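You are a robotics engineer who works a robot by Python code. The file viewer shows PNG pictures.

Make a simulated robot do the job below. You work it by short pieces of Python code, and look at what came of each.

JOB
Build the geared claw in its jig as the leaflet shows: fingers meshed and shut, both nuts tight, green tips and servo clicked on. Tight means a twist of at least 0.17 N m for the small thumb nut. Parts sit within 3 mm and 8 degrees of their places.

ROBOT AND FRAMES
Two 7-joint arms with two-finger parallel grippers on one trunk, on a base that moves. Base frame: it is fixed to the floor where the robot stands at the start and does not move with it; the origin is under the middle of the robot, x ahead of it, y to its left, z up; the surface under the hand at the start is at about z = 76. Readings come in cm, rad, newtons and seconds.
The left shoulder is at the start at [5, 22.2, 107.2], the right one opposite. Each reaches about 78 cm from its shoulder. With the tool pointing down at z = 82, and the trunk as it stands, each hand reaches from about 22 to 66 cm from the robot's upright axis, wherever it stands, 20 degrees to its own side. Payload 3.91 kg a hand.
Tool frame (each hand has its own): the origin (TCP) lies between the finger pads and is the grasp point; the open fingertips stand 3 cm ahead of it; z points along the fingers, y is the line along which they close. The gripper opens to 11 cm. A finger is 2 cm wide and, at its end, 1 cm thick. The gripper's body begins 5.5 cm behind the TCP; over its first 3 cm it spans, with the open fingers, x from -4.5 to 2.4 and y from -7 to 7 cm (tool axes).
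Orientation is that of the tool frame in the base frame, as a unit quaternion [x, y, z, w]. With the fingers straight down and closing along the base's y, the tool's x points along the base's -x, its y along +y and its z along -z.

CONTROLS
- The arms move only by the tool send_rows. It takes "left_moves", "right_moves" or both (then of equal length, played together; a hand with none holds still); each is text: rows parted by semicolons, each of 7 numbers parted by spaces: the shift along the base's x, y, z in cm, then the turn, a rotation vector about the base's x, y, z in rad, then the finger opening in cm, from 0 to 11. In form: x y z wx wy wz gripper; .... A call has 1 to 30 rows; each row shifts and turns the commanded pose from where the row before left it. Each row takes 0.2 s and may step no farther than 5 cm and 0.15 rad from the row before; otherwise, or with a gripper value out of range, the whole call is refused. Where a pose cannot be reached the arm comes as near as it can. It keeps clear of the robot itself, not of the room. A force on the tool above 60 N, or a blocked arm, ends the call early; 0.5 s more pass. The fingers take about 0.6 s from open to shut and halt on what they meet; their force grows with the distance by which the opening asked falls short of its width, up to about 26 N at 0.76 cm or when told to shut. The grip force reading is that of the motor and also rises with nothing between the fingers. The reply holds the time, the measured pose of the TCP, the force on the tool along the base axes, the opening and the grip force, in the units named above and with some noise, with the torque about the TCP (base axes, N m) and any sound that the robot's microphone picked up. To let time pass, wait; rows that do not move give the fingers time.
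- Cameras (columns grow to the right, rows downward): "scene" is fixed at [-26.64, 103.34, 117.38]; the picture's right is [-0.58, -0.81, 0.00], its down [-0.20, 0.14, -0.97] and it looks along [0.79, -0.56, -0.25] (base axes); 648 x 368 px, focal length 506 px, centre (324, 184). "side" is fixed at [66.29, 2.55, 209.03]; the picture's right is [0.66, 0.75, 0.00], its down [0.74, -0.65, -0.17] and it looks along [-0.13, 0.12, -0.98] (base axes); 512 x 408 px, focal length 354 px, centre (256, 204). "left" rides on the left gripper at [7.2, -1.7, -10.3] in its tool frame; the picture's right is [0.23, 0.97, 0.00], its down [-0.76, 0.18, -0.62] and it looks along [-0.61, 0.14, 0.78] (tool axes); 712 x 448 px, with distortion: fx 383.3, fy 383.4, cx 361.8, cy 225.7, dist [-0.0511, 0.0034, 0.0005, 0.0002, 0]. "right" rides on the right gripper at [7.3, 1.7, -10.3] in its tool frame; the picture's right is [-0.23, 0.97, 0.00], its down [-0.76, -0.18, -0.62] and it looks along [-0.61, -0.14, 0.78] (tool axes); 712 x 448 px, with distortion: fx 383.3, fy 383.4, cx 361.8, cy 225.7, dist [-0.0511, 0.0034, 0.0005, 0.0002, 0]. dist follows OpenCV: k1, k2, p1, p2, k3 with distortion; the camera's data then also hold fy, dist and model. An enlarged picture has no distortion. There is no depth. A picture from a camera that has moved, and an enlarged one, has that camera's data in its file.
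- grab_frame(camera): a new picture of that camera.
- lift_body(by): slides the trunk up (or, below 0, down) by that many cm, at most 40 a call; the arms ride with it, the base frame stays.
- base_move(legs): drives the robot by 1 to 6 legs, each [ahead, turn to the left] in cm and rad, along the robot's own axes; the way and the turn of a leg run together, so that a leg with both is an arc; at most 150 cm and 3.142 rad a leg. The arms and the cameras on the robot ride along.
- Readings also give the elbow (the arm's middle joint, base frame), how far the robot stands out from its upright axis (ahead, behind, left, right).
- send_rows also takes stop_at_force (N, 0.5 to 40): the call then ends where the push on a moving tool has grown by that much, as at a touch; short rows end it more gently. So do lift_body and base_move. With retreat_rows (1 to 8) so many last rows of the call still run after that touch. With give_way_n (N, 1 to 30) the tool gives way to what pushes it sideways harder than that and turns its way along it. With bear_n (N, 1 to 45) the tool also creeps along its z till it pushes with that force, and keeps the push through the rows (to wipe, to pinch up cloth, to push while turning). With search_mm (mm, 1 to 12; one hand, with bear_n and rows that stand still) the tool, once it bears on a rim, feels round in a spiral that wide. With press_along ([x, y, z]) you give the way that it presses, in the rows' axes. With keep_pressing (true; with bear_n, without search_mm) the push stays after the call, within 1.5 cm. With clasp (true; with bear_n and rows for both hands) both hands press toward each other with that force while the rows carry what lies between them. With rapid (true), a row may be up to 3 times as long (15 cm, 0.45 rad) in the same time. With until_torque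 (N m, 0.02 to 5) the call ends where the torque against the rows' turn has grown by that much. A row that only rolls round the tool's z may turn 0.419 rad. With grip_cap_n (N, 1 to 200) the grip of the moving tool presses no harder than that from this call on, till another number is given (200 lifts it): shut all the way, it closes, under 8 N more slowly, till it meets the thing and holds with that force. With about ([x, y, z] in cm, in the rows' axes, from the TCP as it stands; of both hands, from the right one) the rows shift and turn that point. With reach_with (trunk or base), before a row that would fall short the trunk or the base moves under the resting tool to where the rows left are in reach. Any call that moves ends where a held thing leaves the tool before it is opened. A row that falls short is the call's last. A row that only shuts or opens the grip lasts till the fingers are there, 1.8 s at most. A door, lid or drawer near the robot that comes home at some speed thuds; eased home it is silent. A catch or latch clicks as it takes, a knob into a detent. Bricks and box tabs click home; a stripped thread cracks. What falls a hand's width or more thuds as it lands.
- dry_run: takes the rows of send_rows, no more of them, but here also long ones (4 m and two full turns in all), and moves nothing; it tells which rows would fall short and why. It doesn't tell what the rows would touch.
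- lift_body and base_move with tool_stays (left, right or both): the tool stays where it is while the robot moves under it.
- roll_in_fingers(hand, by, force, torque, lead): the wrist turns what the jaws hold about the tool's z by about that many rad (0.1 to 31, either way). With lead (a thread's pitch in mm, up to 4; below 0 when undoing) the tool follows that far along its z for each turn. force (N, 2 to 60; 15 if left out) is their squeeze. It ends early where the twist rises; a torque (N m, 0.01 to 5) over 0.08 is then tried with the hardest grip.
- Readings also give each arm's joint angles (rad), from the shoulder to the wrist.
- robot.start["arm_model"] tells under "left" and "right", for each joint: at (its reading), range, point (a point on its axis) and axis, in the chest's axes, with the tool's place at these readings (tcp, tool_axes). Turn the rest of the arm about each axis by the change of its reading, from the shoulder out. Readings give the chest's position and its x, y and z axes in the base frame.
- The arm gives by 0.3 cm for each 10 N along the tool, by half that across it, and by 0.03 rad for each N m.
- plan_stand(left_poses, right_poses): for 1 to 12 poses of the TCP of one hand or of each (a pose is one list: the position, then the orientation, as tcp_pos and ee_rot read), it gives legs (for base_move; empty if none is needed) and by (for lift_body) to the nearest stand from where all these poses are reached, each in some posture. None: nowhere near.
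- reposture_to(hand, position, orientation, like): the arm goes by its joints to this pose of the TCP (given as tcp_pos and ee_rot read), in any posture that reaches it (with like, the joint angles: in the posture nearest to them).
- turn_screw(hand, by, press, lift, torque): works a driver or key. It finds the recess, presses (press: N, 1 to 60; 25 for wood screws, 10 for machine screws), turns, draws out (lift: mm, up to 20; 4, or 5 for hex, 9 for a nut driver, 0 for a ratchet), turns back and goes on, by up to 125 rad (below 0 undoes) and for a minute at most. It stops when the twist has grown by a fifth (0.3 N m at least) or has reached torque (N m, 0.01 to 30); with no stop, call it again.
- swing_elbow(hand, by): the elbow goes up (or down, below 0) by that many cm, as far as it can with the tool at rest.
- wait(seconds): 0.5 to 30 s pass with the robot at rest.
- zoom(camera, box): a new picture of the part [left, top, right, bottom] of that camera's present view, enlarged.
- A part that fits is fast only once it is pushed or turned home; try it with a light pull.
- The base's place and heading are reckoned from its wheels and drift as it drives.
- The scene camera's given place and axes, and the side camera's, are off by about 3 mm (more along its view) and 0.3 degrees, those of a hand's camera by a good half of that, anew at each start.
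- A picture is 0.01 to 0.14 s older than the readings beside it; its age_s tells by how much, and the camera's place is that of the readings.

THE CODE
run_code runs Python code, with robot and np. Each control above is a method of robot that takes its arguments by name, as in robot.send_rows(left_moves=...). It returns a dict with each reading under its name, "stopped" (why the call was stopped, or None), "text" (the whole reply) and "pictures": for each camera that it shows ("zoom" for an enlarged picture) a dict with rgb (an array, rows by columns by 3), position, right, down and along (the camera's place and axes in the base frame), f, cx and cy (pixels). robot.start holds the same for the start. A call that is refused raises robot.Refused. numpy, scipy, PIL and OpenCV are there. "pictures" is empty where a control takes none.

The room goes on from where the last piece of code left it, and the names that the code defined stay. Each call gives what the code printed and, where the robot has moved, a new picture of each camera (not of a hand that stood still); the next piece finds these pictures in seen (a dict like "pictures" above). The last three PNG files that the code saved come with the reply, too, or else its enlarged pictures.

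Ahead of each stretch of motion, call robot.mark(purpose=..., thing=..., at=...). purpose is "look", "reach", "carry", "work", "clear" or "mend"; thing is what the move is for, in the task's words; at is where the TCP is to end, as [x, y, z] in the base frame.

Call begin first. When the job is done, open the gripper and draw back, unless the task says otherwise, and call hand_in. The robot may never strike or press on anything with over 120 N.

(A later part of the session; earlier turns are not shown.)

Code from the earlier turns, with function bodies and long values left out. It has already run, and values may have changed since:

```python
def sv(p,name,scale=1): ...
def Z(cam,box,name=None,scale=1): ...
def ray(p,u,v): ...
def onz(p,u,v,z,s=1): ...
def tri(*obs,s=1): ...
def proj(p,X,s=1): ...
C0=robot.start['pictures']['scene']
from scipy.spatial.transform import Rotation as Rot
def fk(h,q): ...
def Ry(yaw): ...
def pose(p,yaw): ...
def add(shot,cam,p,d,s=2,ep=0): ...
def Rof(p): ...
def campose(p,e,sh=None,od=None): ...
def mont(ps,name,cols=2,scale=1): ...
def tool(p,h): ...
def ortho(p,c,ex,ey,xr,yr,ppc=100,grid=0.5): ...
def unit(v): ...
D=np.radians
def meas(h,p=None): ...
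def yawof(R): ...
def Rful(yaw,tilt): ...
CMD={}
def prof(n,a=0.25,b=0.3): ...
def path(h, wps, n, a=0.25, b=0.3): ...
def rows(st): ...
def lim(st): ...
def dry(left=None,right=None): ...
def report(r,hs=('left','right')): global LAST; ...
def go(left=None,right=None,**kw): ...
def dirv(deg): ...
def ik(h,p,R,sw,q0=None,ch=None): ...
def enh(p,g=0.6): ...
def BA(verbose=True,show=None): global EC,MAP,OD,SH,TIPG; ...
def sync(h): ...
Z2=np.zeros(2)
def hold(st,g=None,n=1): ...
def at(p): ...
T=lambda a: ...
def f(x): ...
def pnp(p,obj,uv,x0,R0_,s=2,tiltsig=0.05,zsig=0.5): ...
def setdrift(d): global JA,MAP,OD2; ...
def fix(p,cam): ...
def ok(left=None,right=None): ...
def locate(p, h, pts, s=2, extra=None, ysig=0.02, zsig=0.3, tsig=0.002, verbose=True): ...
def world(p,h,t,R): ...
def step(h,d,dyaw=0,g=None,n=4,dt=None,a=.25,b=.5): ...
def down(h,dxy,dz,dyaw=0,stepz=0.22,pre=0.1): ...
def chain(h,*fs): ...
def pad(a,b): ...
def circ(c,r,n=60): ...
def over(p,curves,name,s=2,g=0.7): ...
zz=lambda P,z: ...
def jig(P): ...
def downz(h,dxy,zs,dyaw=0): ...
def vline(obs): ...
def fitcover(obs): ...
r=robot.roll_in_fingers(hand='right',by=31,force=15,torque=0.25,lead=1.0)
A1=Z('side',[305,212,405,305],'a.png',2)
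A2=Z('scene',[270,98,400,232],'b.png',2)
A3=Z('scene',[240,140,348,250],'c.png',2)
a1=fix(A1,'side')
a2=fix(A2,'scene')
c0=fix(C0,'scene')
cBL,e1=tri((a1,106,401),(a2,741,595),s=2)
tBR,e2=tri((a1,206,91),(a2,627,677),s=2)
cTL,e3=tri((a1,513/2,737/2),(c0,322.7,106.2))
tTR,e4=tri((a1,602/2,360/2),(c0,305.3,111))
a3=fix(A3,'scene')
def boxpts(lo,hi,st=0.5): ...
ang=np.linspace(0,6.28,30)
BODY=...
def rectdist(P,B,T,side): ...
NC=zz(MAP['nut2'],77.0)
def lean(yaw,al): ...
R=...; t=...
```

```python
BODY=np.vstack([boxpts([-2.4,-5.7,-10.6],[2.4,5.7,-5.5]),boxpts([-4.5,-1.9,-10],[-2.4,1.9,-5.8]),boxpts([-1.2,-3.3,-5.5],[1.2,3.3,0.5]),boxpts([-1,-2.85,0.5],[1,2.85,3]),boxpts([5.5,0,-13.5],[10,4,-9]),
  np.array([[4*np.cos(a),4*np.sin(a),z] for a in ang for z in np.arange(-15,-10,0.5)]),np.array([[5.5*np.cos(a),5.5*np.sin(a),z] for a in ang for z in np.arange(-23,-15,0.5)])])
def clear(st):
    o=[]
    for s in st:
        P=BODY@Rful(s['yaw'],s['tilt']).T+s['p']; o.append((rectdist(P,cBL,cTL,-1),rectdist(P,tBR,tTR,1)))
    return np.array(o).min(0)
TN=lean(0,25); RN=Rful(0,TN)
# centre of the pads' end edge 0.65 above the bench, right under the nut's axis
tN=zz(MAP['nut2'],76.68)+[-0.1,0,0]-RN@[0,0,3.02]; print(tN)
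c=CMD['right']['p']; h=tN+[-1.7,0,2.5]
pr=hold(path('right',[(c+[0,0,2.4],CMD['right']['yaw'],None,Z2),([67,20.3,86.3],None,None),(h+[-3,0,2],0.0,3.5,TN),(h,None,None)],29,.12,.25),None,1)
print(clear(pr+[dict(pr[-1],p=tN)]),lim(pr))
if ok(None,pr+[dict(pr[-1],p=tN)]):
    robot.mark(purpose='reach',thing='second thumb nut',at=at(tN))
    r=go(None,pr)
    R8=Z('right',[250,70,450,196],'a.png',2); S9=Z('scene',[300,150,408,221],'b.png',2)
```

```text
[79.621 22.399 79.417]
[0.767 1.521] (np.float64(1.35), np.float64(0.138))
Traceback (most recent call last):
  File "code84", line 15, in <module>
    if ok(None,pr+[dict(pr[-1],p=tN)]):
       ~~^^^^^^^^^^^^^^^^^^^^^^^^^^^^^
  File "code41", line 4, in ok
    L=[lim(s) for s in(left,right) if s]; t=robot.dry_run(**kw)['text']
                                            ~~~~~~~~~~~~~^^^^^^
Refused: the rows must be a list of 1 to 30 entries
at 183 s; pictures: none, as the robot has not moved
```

```python
for s in pr[::3]: print(s['p'].round(2), round(np.degrees(s['yaw']),1), np.degrees(s['tilt']).round(1), round(s['g'],2))
if ok(None,pr):
    robot.mark(purpose='reach',thing='second thumb nut',at=at(tN))
    r=go(None,pr)
    N2a=Z('right',[250,70,450,196],'n2a',2)
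    N2s=Z('scene',[300,150,408,221],'n2s',2)
```

```text
[57.06 15.6  82.58] -149.9 [-0.1  0.4] 3.85
[57.06 15.6  84.63] -149.9 [-0.   0.1] 3.82
[57.9  16.06 85.52] -131.3 [ 0.  -3.1] 3.77
[60.72 17.5  85.99] -107.9 [ 0. -7.] 3.72
[64.32 19.22 86.24] -84.5 [  0.  -10.9] 3.68
[67.5  20.47 86.28] -61.1 [  0.  -14.8] 3.63
[70.38 21.48 85.73] -37.7 [  0.  -18.7] 3.58
[73.25 22.24 84.65] -14.3 [  0.  -22.6] 3.53
[75.86 22.4  83.41] 0.0 [  0. -25.] 3.5
[77.57 22.4  82.19] 0.0 [  0. -25.] 3.5
[77.92 22.4  81.92] 0.0 [  0. -25.] 3.5
t 189.4 stopped: None | right joints allow a turn about the tool's z of: [5.76, -0.698] | chest [16.84, 38.12, 113.89]
  right cmd [77.921 22.399 81.917] 0.00 cam [77.989 22.363 81.939] -0.20 [0.423 0.005] read [77.9, 22.48, 82.0] 
     F [0.3, 0.4, 0.8] T [-0.01, -0.03, 0.01] grip 3.53 0.0 elbow [47.81, 4.96, 105.41] q [1.251, 0.424, -1.531, 1.166, -2.135, 1.063, -2.283]
Traceback (most recent call last):
  File "code86", line 6, in <module>
    N2a=Z('right',[250,70,450,196],'n2a',2)
  File "code2", line 4, in Z
    if name: sv(p,name,scale)
             ~~^^^^^^^^^^^^^^
  File "code1", line 7, in sv
    im.save(name); return im
    ~~~~~~~^^^^^^
ValueError: unknown file extension:
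at 189 s; pictures: scene, right, side, 328_zoom.png
```

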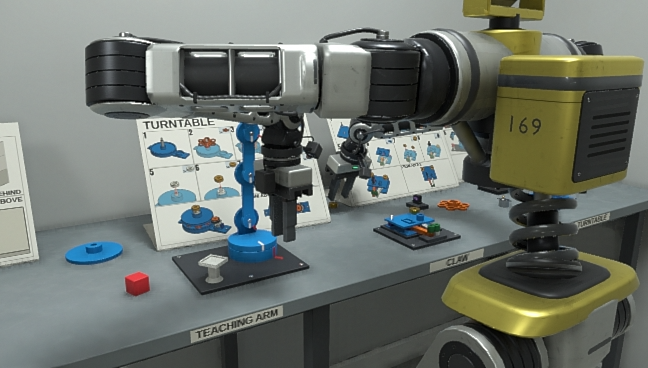

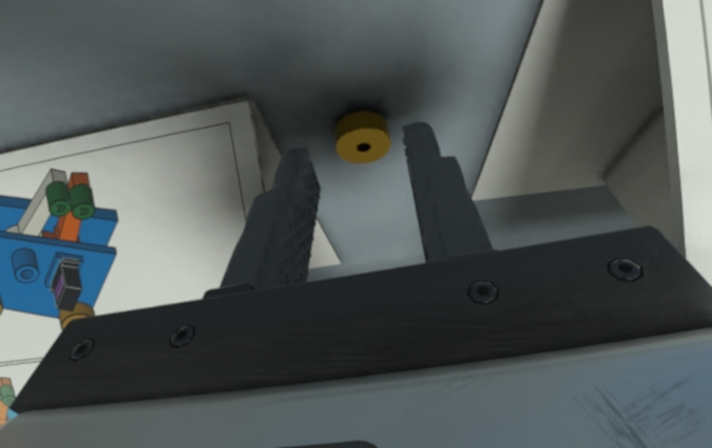

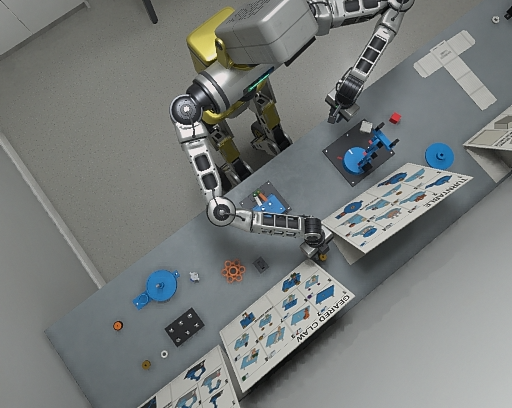

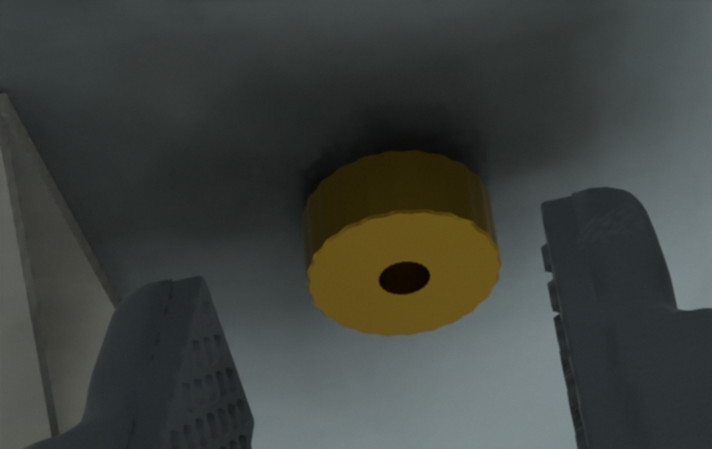

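```python
N2a=Z('right',[250,70,450,196],'n2a.png',2)
N2s=Z('scene',[300,150,408,221],'n2s.png',2)
N2d=Z('side',[300,235,356,280],'n2d.png',2)
t,R=meas('right',N2a); w=world(N2a,'right',t,R)
print(onz(w,808,555,77.42,2), t)
```

```text
[80.834 22.417 77.42 ] [77.989 22.363 81.939]
at 189 s; pictures: n2a.png, n2s.png, n2d.png
```

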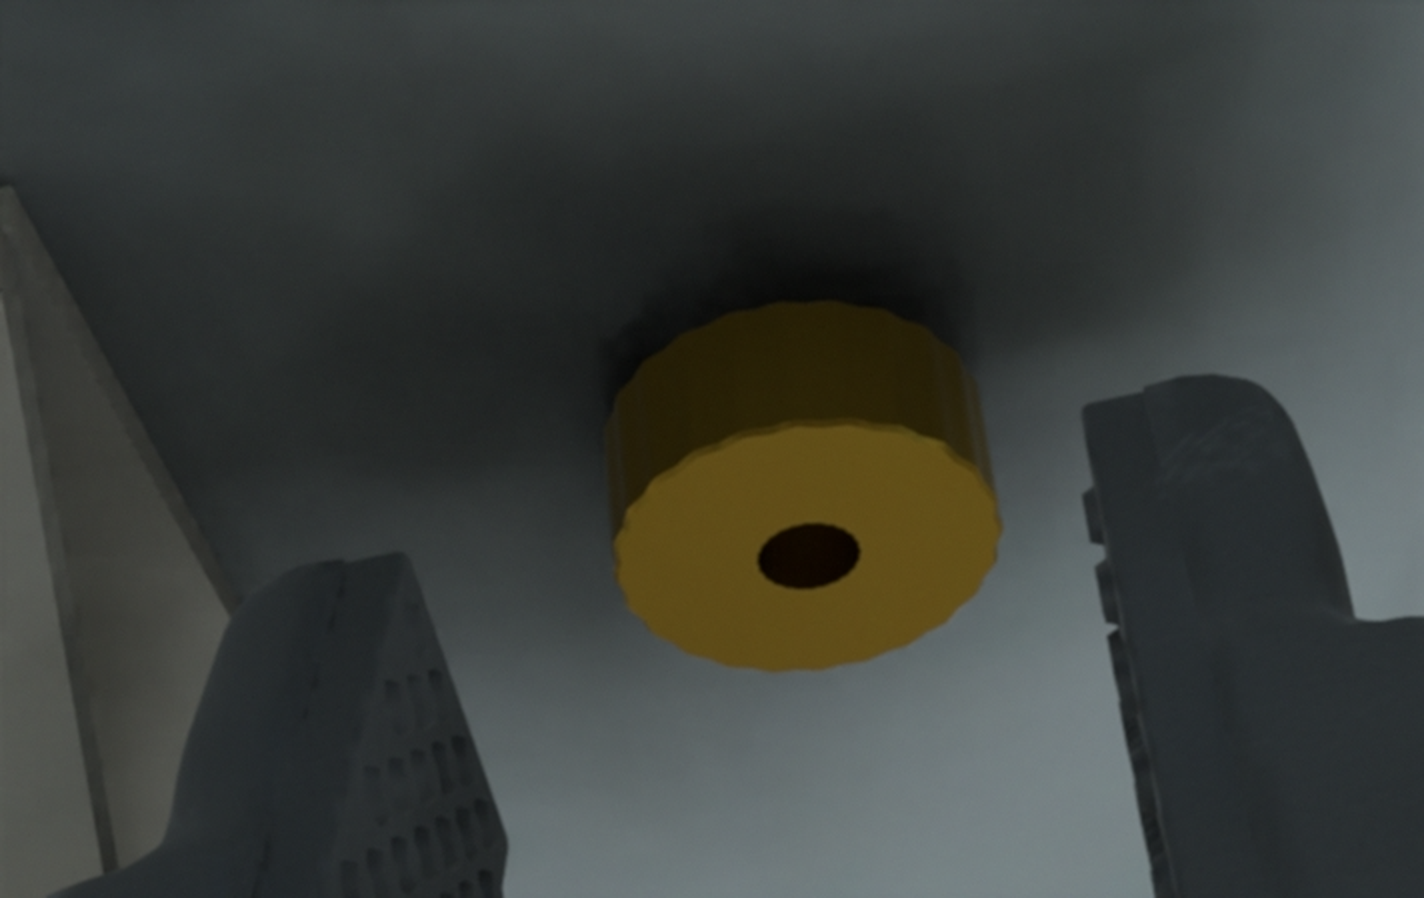

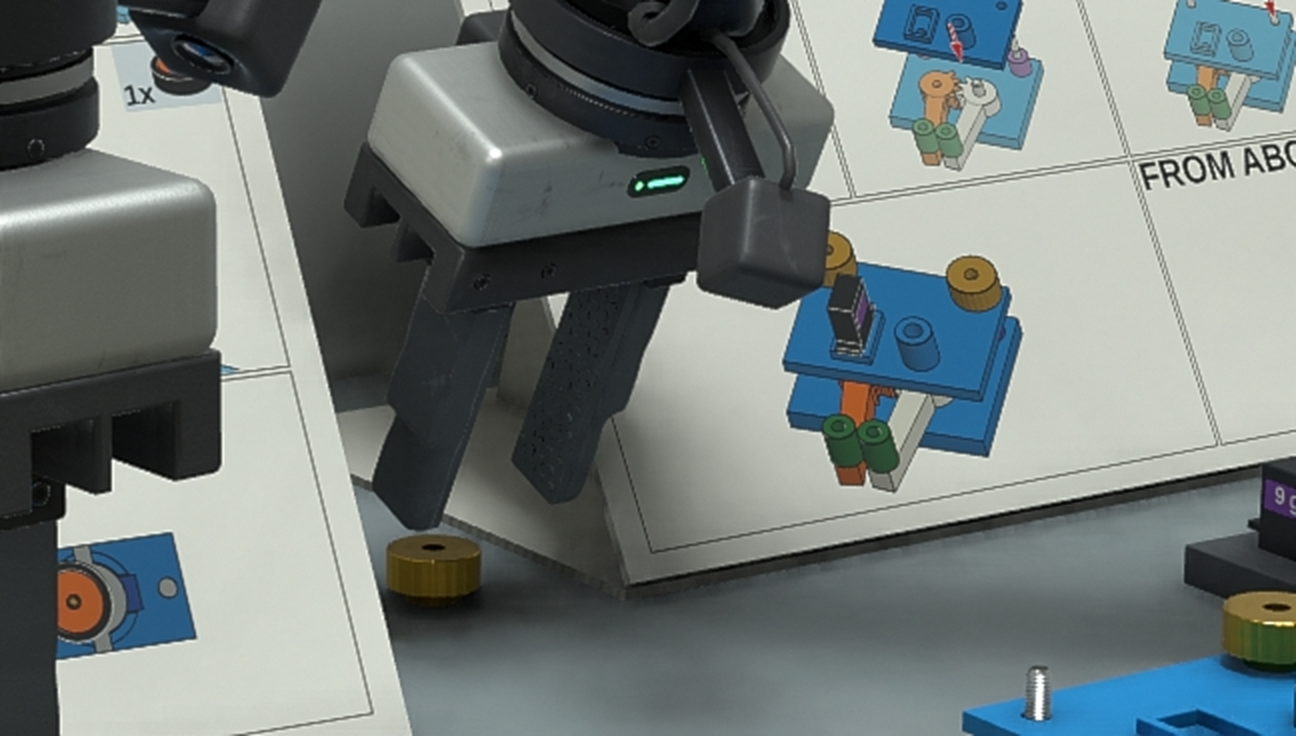

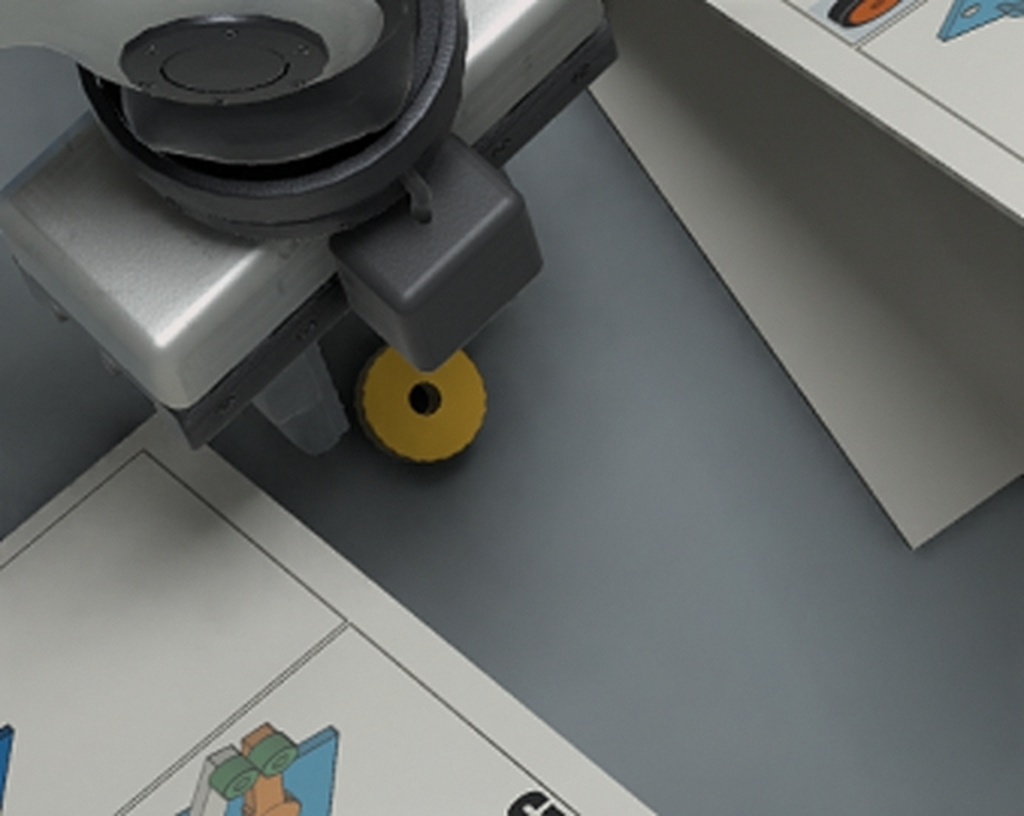

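```python
print(tri((w,808,555),(fix(N2s,'scene'),434,547),s=2))
print(tri((fix(N2d,'side'),425,399),(fix(N2s,'scene'),434,547),s=2))
print(tri((fix(N2d,'side'),425,399),(w,808,555),s=2))
a=onz(w,616,570,77.42,2); b=onz(w,1002,530,77.42,2); print(np.linalg.norm(a-b))
# tool points
for q in [(0,1.76,3),(1,1.76,3),(-1,1.76,3),(1,-1.76,3),(-1,-1.76,3)]:
    print(q, t+R@np.array(q), proj(fix(N2s,'scene'),t+R@np.array(q),2), proj(w,t+R@np.array(q),2))
print(tN+RN@np.array([0,0,3]), tN+RN@np.array([1,0,3]),tN+RN@np.array([-1,0,3]))
print(RN.T@(np.array([80.9,22.4,77.0])-tN))
```

```text
(array([80.875, 22.428, 77.422]), [0.030277169048088814, 0.030277169048084647])
(array([81.   , 22.386, 77.412]), [0.02179643499761029, 0.021796434997604548])
(array([81.025, 22.409, 77.273]), [0.015838535260216263, 0.015838535260209275])
2.473970046988712
(0, 1.76, 3) [79.26  24.139 79.232] [[420.516 506.51 ]] [[1090.834  575.273]]
(1, 1.76, 3) [78.354 24.142 78.808] [[441.386 530.247]] [[1060.657  407.029]]
(-1, 1.76, 3) [80.166 24.136 79.655] [[399.83  482.983]] [[1118.629  730.239]]
(1, -1.76, 3) [78.352 20.622 78.787] [[548.207 509.053]] [[420.684 544.729]]
(-1, -1.76, 3) [80.164 20.616 79.634] [[506.327 462.66 ]] [[525.796 847.376]]
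[80.889 22.399 76.698] [79.982 22.399 76.276] [81.795 22.399 77.121]
[-0.138  0.001  2.731]
at 189 s; pictures: none, as the robot has not moved
```

```python
tN2=np.array([79.60,22.44,79.42])
st=path('right',[(tN2,None,None)],6,a=0.25,b=0.5)
print(clear(st))
if ok(None,st):
    r=go(None,st,stop_at_force=5)
    N2b=Z('right',[250,70,450,196],'n2b.png',2)
    N2t=Z('scene',[300,150,408,221],'n2t.png',2)
```

```text
[0.81  1.481]
t 191.3 stopped: None | right joints allow a turn about the tool's z of: [5.76, -0.698] | chest [16.84, 38.12, 113.89]
  right cmd [79.6  22.44 79.42] 0.00 cam [79.527 22.477 79.486] -0.23 [0.422 0.003] read [79.51, 22.54, 79.45] 
     F [0.5, 0.3, 0.3] T [-0.02, 0.0, 0.0] grip 3.53 0.1 elbow [48.24, 7.07, 104.25] q [1.218, 0.346, -1.532, 0.993, -2.117, 0.988, -2.36]
at 191 s; pictures: scene, right, side, n2b.png, n2t.png
```

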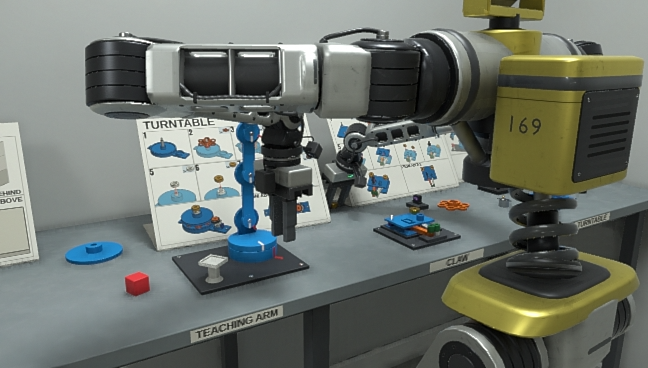

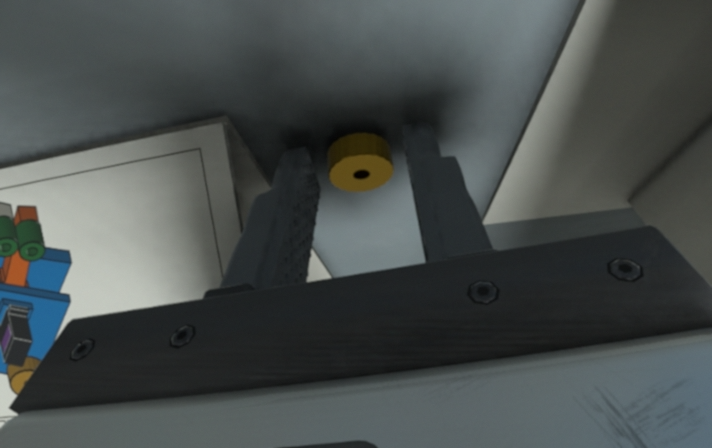

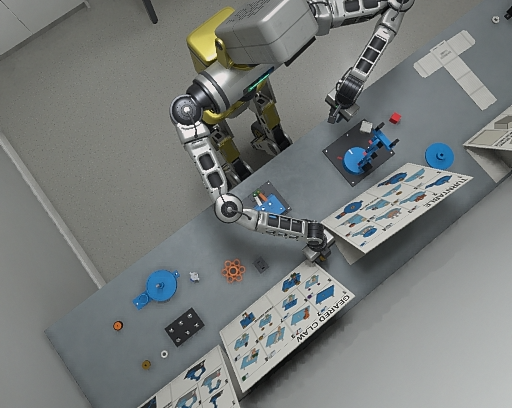

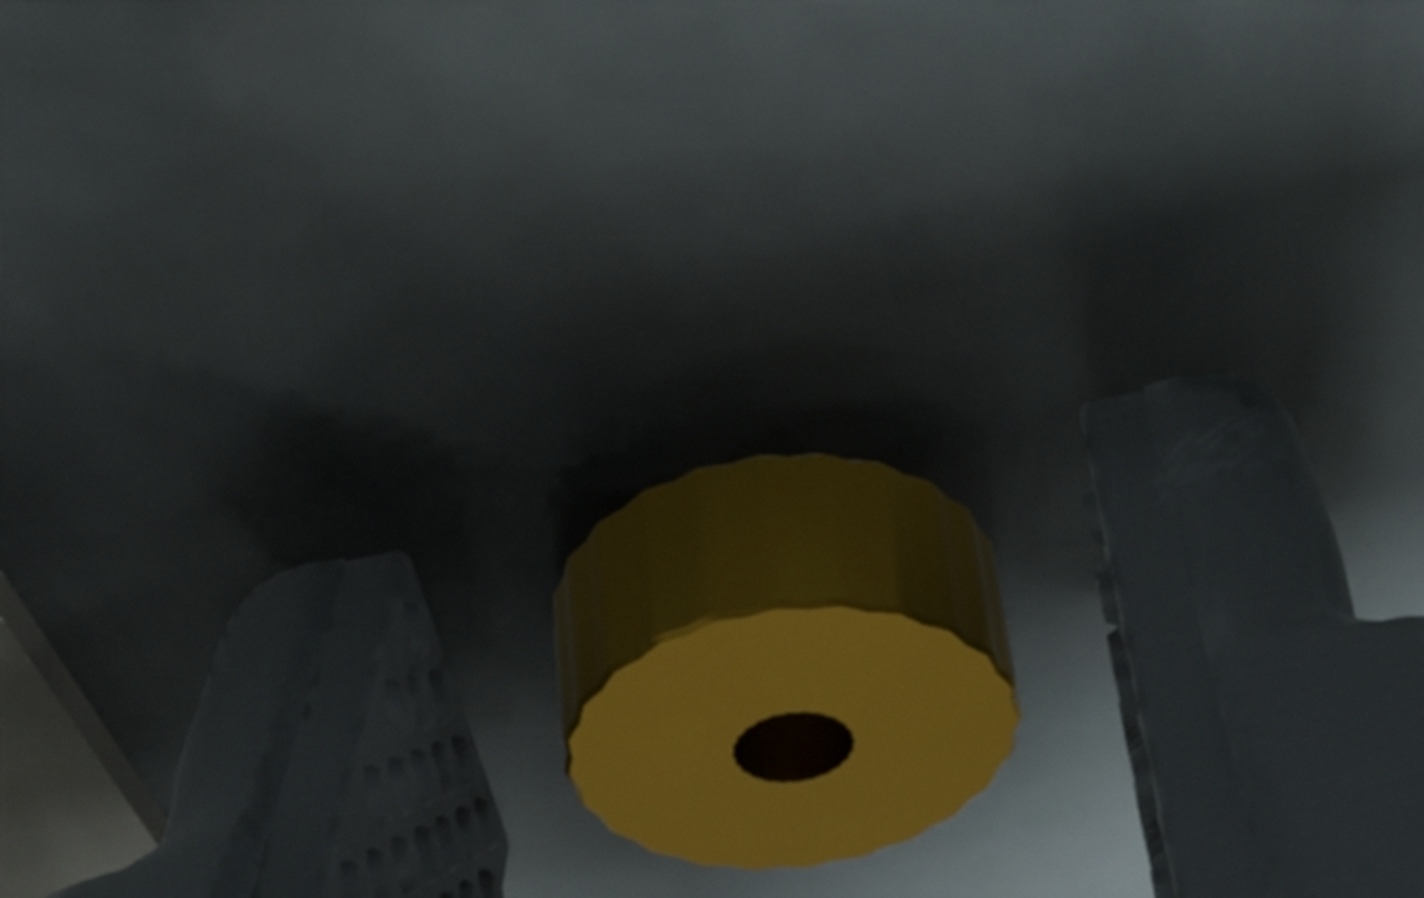

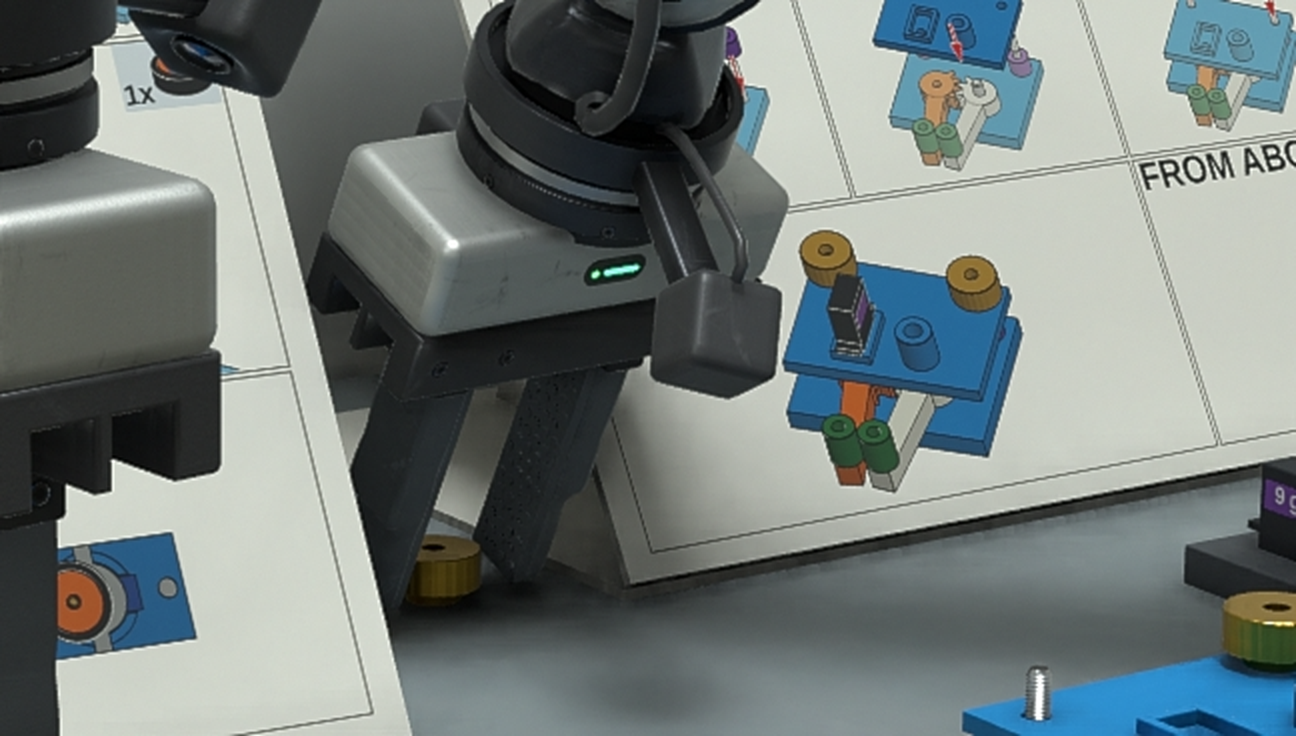

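```python
t,R=meas('right',N2b); w=world(N2b,'right',t,R)
c=onz(w,793,746,77.42,2); print(c, R.T@(c-t))
if abs((R.T@(c-t))[1])<0.2 and abs((R.T@(c-t))[0])<0.6:
    st=hold([CMD['right']],0,1)
    r=go(None,st,grip_cap_n=14)
    N2c=Z('right',[250,90,450,216],'n2c.png',2)
    N2u=Z('scene',[300,150,408,221],'n2u.png',2)
```

```text
[80.892 22.485 77.42 ] [-0.365  0.002  2.449]
t 192.4 stopped: None | right joints allow a turn about the tool's z of: [5.76, -0.698] | chest [16.84, 38.12, 113.89]
  right cmd [79.6  22.44 79.42] 0.00 cam [79.518 22.48  79.466] -0.22 [0.422 0.003] read [79.5, 22.55, 79.43] 
     F [-0.9, 1.2, -0.2] T [0.05, 0.03, -0.06] grip 2.42 12.7 elbow [48.24, 7.07, 104.25] q [1.218, 0.346, -1.532, 0.993, -2.117, 0.988, -2.36]
at 192 s; pictures: scene, right, side, n2c.png, n2u.png
```

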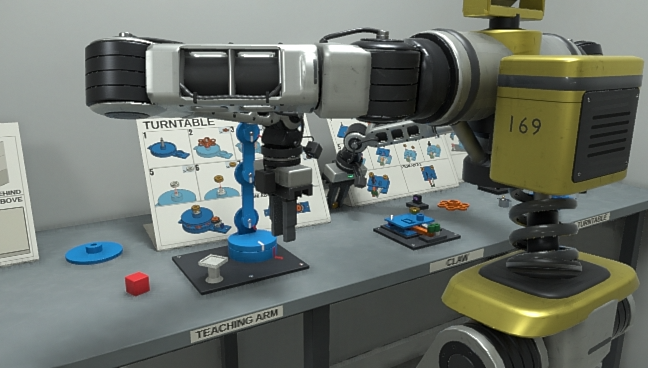

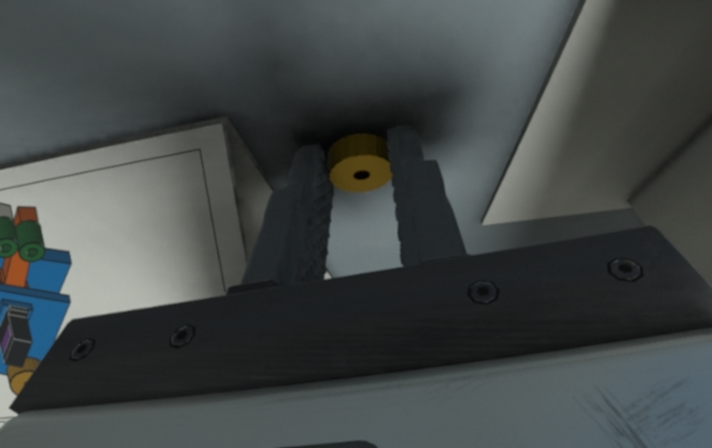

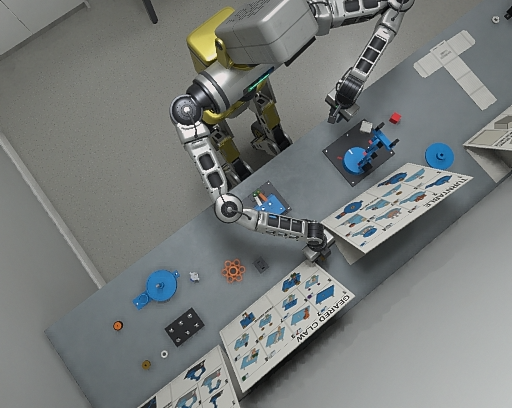

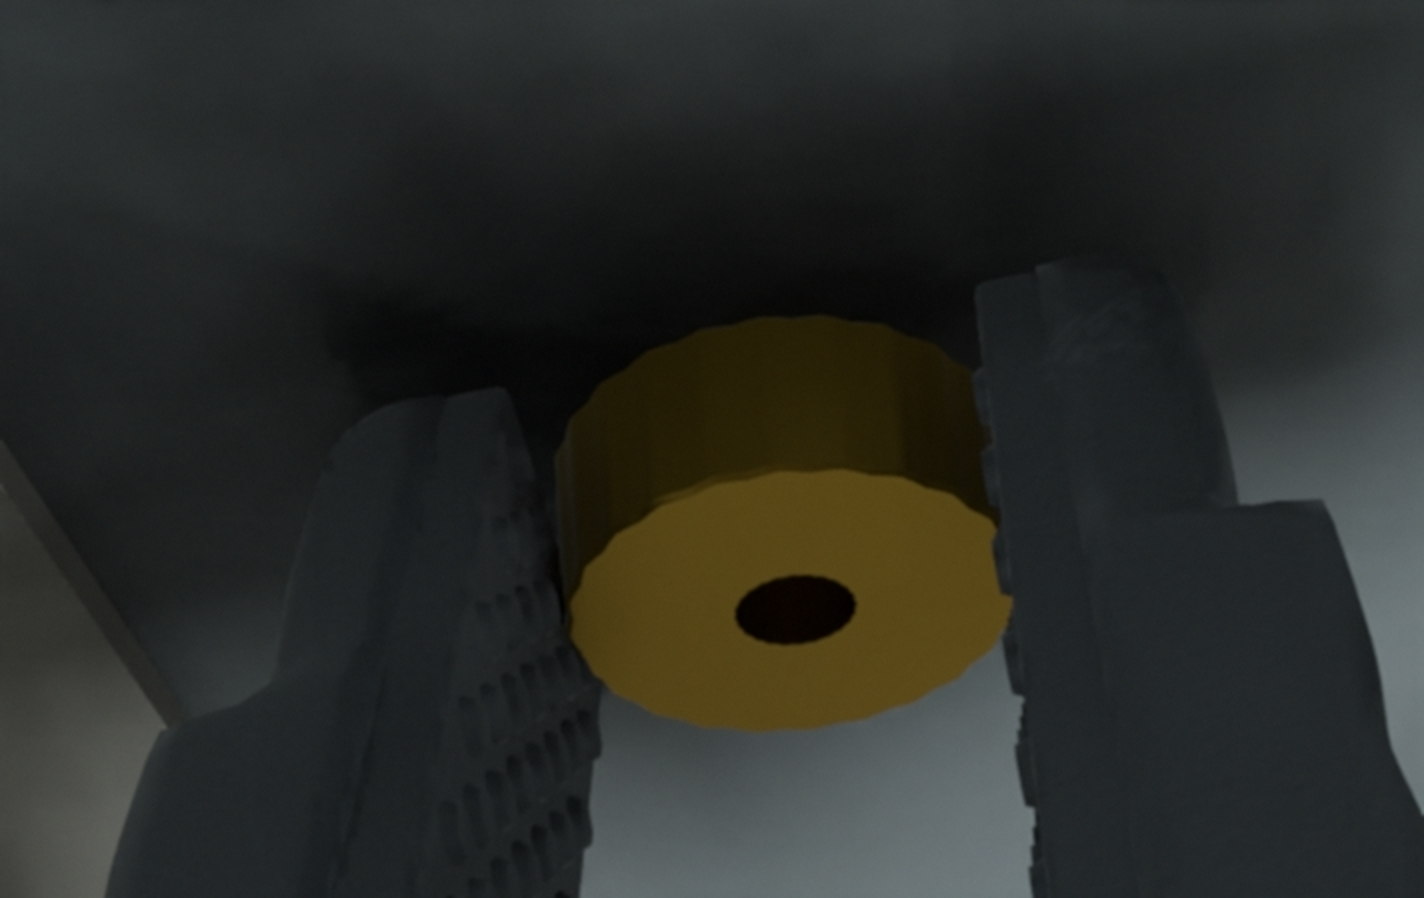

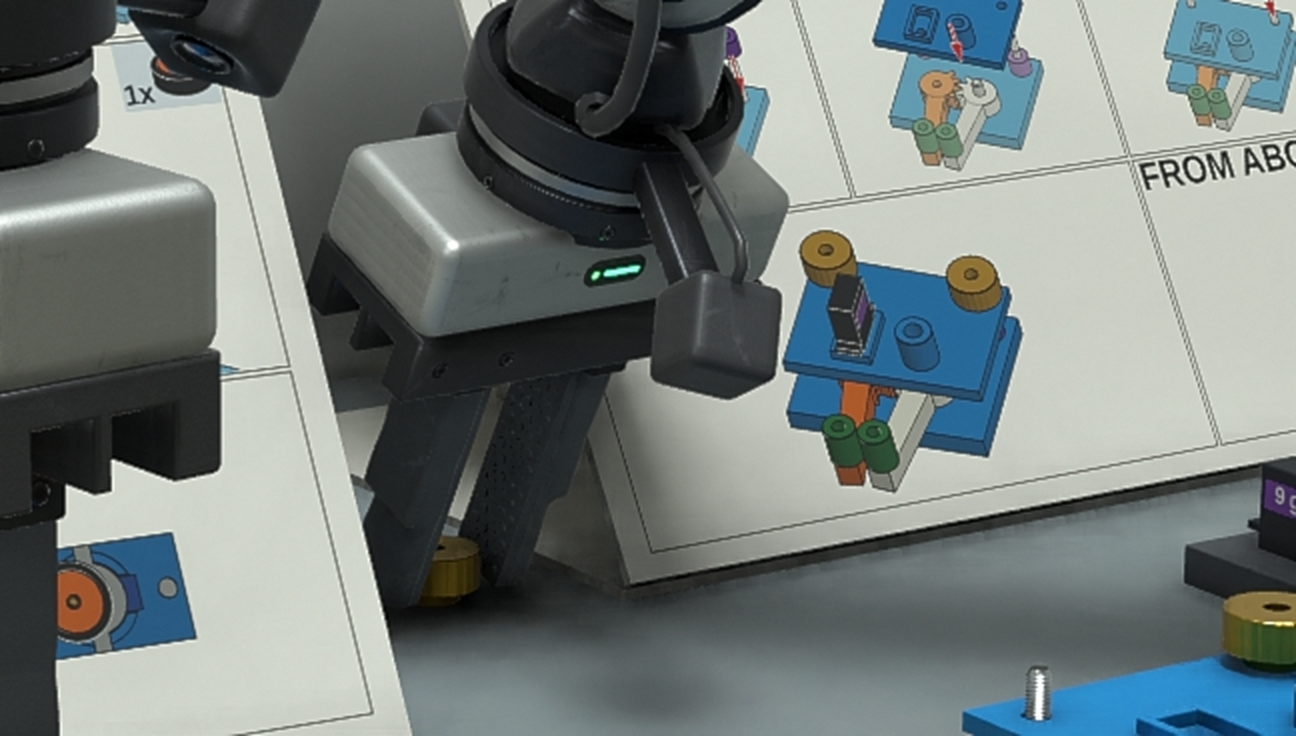

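```python
t,R=meas('right',N2c); w=world(N2c,'right',t,R)
c=onz(w,795,609,77.42,2); nTop=R.T@(c-t); nAx=R.T@np.array([0,0,1.]); nBot=nTop-1.42*nAx; print(c,nTop,nBot)
tH=zz(MAP['stL'],80.75)-RN@nBot; print(tH, MAP['stL'], proj(fix(N2u,'scene'),MAP['stL'],2))
st=path('right',[(tN2+[-0.5,0,1.2],None,None),(np.array([77.7,22.44,82.2]),None,None),(np.array([74.5,22.45,84.2]),None,None),(np.array([68,22.55,85.6]),None,None),(np.array([60,22.72,85.4]),None,None),(tH,None,None)],18,a=0.35,b=0.35)
print(clear(st))
if ok(None,st):
    robot.mark(purpose='carry',thing='second thumb nut',at=at(tH-[0,0,1.25]))
    r=go(None,st)
    N2e=Z('right',[230,20,490,184],'n2e.png',2)
    N2v=Z('scene',[360,185,468,246],'n2v.png',2)
```

```text
[80.898 22.494 77.42 ] [-0.388  0.007  2.437] [ 0.212 -0.     3.724]
[56.312 22.79  84.215] [57.694 22.79  80.305] [[1036.339  666.969]]
[0.81  1.475]
t 196.5 stopped: None | right joints allow a turn about the tool's z of: [5.411, -1.92] | chest [16.84, 38.12, 113.89]
  right cmd [56.312 22.79  84.215] 0.00 cam [56.364 22.752 84.307] -0.21 [0.423 0.003] read [56.42, 22.87, 84.15] 
     F [-0.5, 0.7, -0.9] T [-0.02, -0.05, -0.01] grip 2.42 12.8 elbow [41.42, -4.92, 105.38] q [1.176, 0.819, -1.621, 2.187, -2.426, 1.382, -1.691]
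at 196 s; pictures: scene, right, side, n2e.png, n2v.png
```

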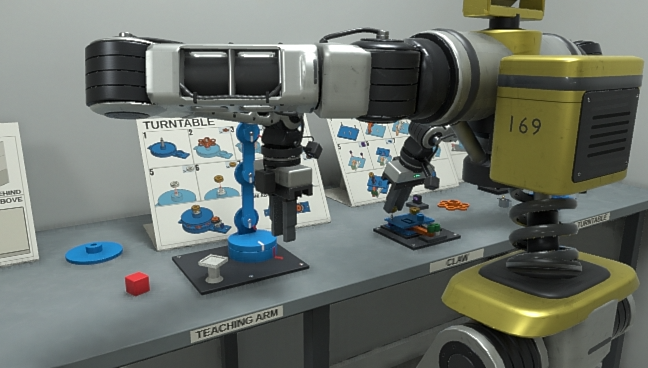

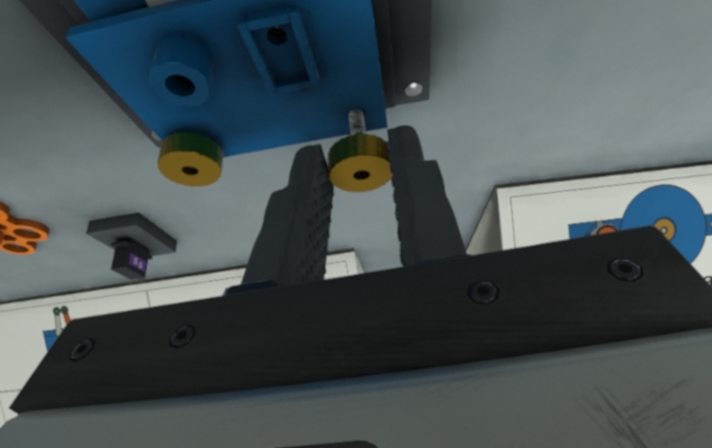

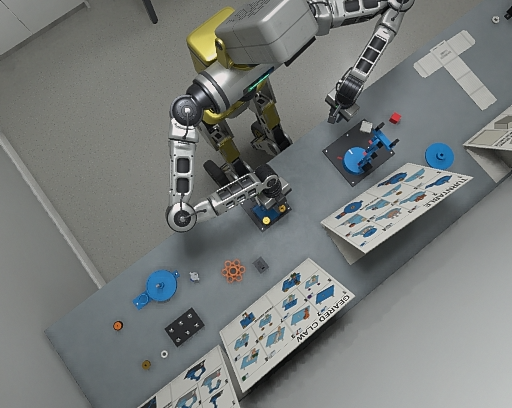

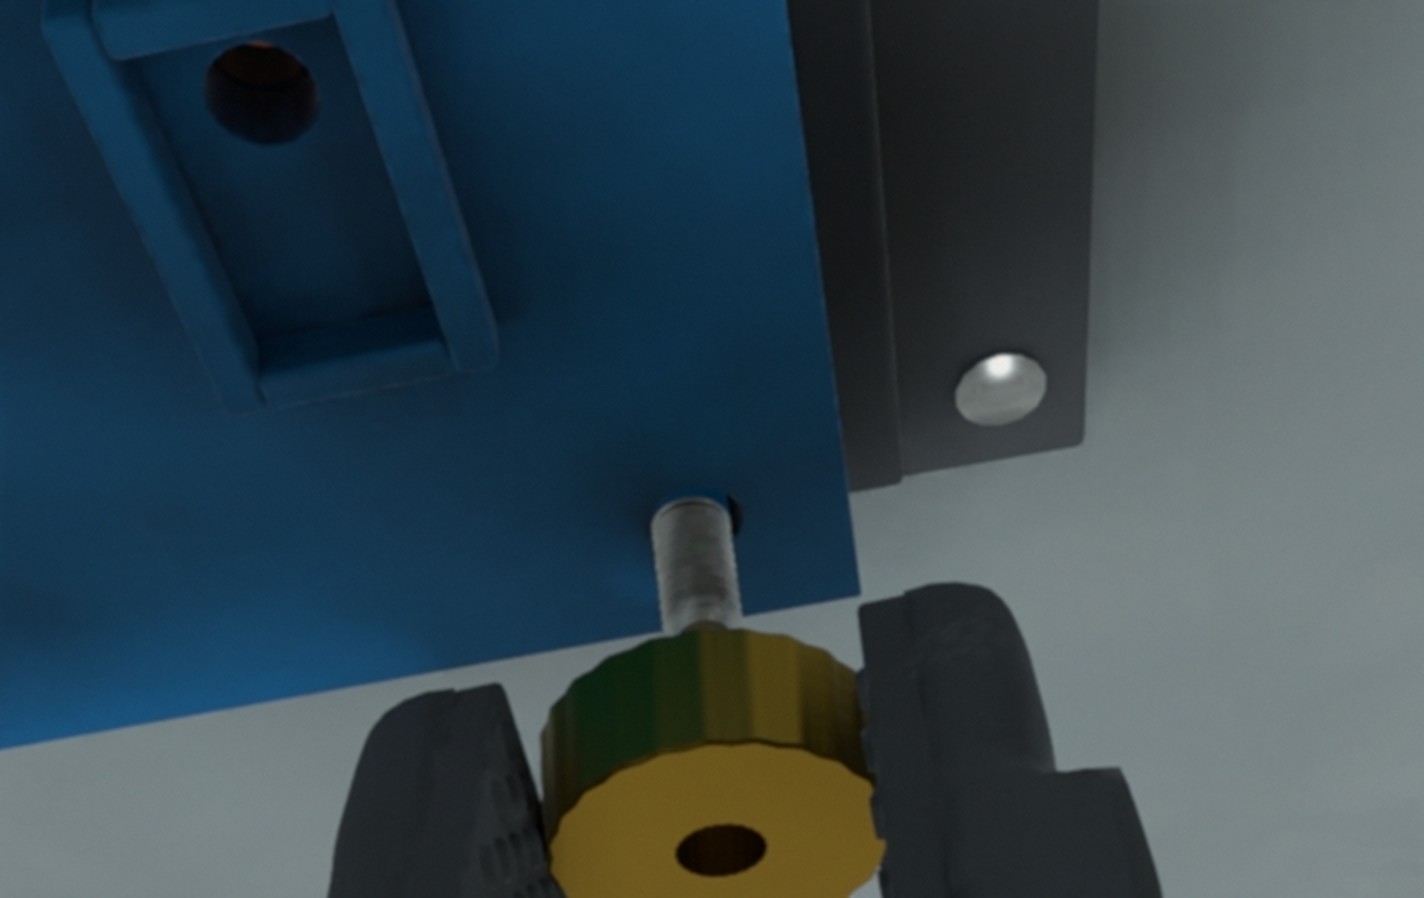

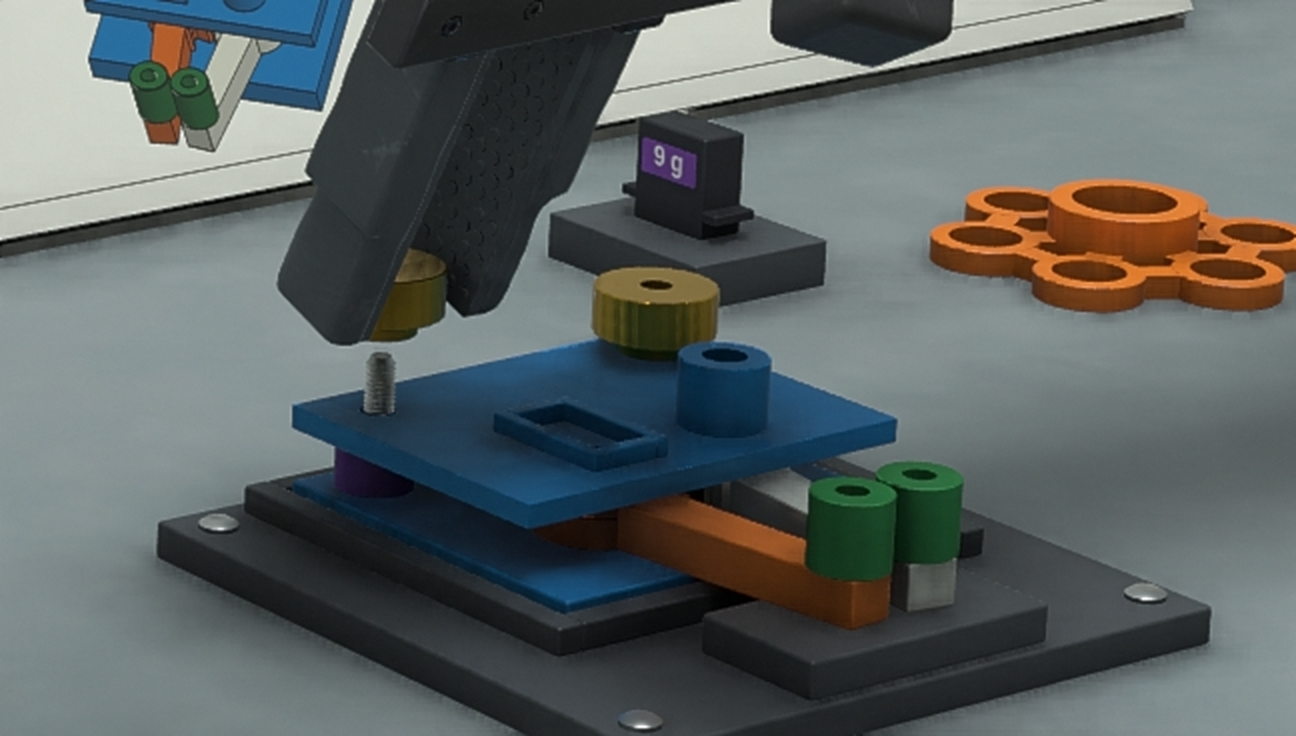

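```python
N2w=Z('side',[238,183,294,228],'n2w.png',2)
N2x=Z('scene',[376,200,412,221],'n2x.png',2)
t,R=meas('right',N2e); w=world(N2e,'right',t,R)
print('nut top pred',proj(w,t+R@nTop,2))
print('stud pred',proj(w,[zz(MAP['stL'],79.15),MAP['stL']],2))
for k in ['k3','ksh','po2','po3','jfl']: print(k,MAP[k],proj(w,MAP[k],2))
print(list(MAP))
```

```text
nut top pred [[720.94 849.82]]
stud pred [[683.45  520.534]
 [697.209 634.125]]
k3 [58.944 23.96  79.15 ] [[852.722 592.419]]
ksh [53.323 21.161 79.15 ] [[266.716  88.29 ]]
po2 [55.363 21.918 79.53 ] [[489.817 356.57 ]]
po3 [55.225 20.15  79.53 ] [[239.095 400.905]]
jfl [60.234 26.197 76.74 ] [[1076.474  432.495]]
['boss', 'c1', 'c2', 'c3', 'c4', 'cage', 'dfl', 'dfr', 'disc', 'dnl', 'dnr', 'gr1', 'gr2', 'h1', 'h2', 'jfl', 'jnl', 'jnr', 'nut1', 'nut2', 'nut3', 'ohole', 'opeg', 'pfl', 'pfr', 'pinL', 'pinS', 'pnl', 'pnr', 'pur1', 'pur2', 'servo', 'stL', 'stR', 'washer', 'wheel', 'whole', 'wpeg', 'pegO', 'pegW', 'oh', 'kb', 'k1', 'k2', 'k3', 'k4', 'ksh', 'po1', 'po2', 'po3', 'po4', 'tO', 'tW']
at 196 s; pictures: n2w.png, n2x.png
```

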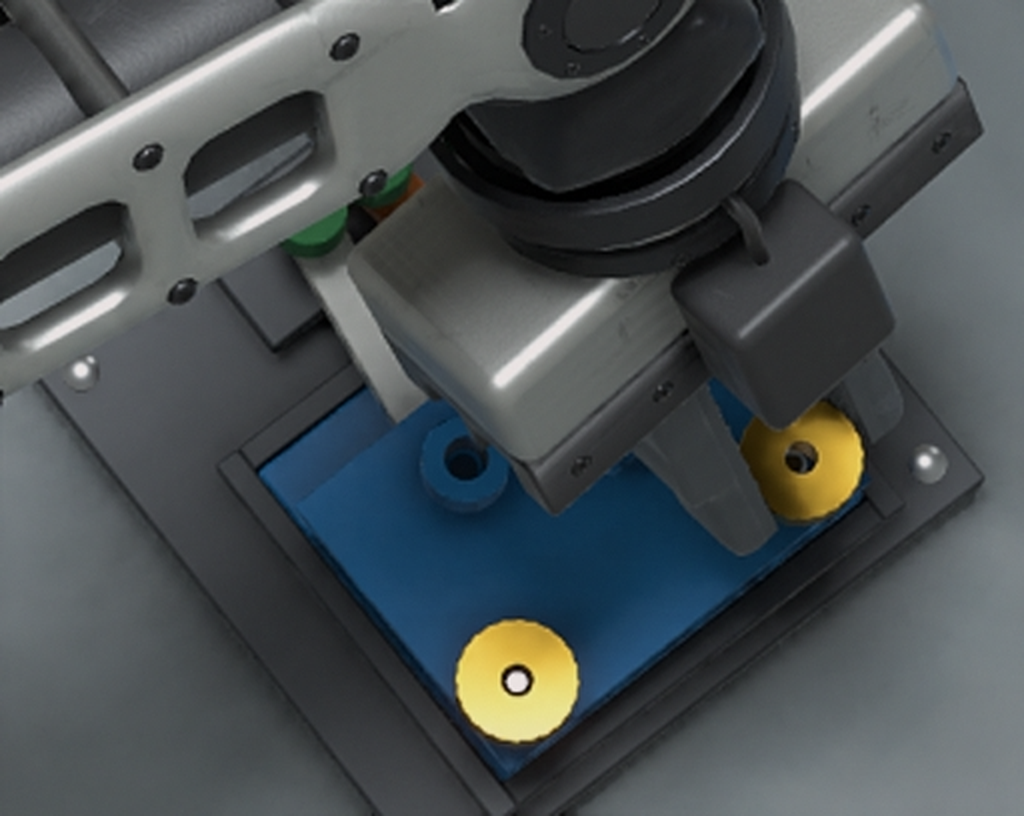

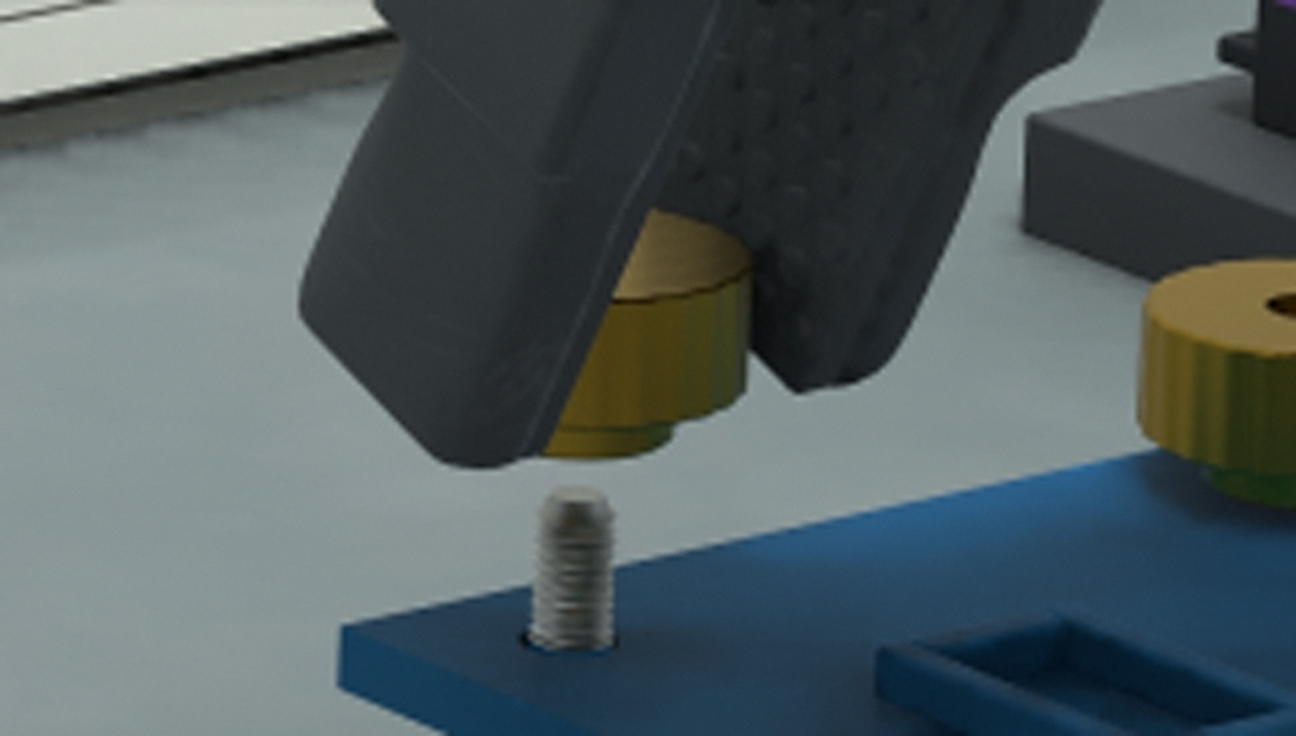

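```python
S=fix(N2x,'scene'); Sd=fix(N2w,'side')
nb=t+R@nBot; nt=t+R@nTop
print('nut bottom by kin',nb,'top',nt)
print('side nut top',onz(Sd,801,458,nt[2],2),' nut1',onz(Sd,517,681,80.57,2))
print('stud scene pred',proj(S,MAP['stL'],2),' nut top pred',proj(S,nt,2), proj(S,nb,2))
sc=proj(S,nt+1.25*unit(np.cross(nt-S['position'],[0,0,1])),2); print('right edge pred',sc)
# stud by hand cam + scene
print(tri((w,706,640),(S,576,494),s=2), tri((w,691,524),(S,571,640),s=2))
print(onz(w,691,524,79.15,2))
print(tri((w,721,850),(S,752-(sc[0,0]-proj(S,nt,2)[0,0]),254),s=2))
```

```text
nut bottom by kin [57.748 22.765 80.842] top [57.746 22.765 82.262]
side nut top [57.781 22.681 82.262]  nut1 [57.164 15.591 80.57 ]
stud scene pred [[566.871 491.08 ]]  nut top pred [[574.4   235.849]] [[567.022 419.465]]
right edge pred [[745.481 243.503]]
(array([57.617, 22.834, 80.364]), [0.0661615565355387, 0.0661615565355381]) (array([57.602, 22.833, 79.22 ]), [0.055046385182058705, 0.05504638518205135])
[57.75  22.839 79.15 ]
(array([57.753, 22.741, 82.177]), [0.06948620606810477, 0.06948620606813415])
at 196 s; pictures: none, as the robot has not moved
```

```python
st=down('right',(-0.12,0.085),1.35)
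if ok(None,st):
    r=go(None,st,stop_at_force=4)
    N2f=Z('right',[230,40,490,204],'n2f.png',2)
    N2y=Z('scene',[376,200,412,221],'n2y.png',2)
    N2z=Z('side',[238,183,294,228],'n2z.png',2)
```

```text
t 198.2 stopped: None | right joints allow a turn about the tool's z of: [5.236, -1.92] | chest [16.85, 38.12, 113.9]
  right cmd [56.192 22.875 82.865] 0.00 cam [56.239 22.854 83.191] -0.27 [0.424 0.002] read [56.22, 23.0, 82.92] 
     F [1.4, 0.2, -0.9] T [0.0, -0.09, -0.01] grip 2.39 12.3 elbow [40.9, -4.93, 105.02] q [1.152, 0.81, -1.637, 2.173, -2.461, 1.368, -1.679]
at 198 s; pictures: scene, right, side, n2f.png, n2y.png, n2z.png
```

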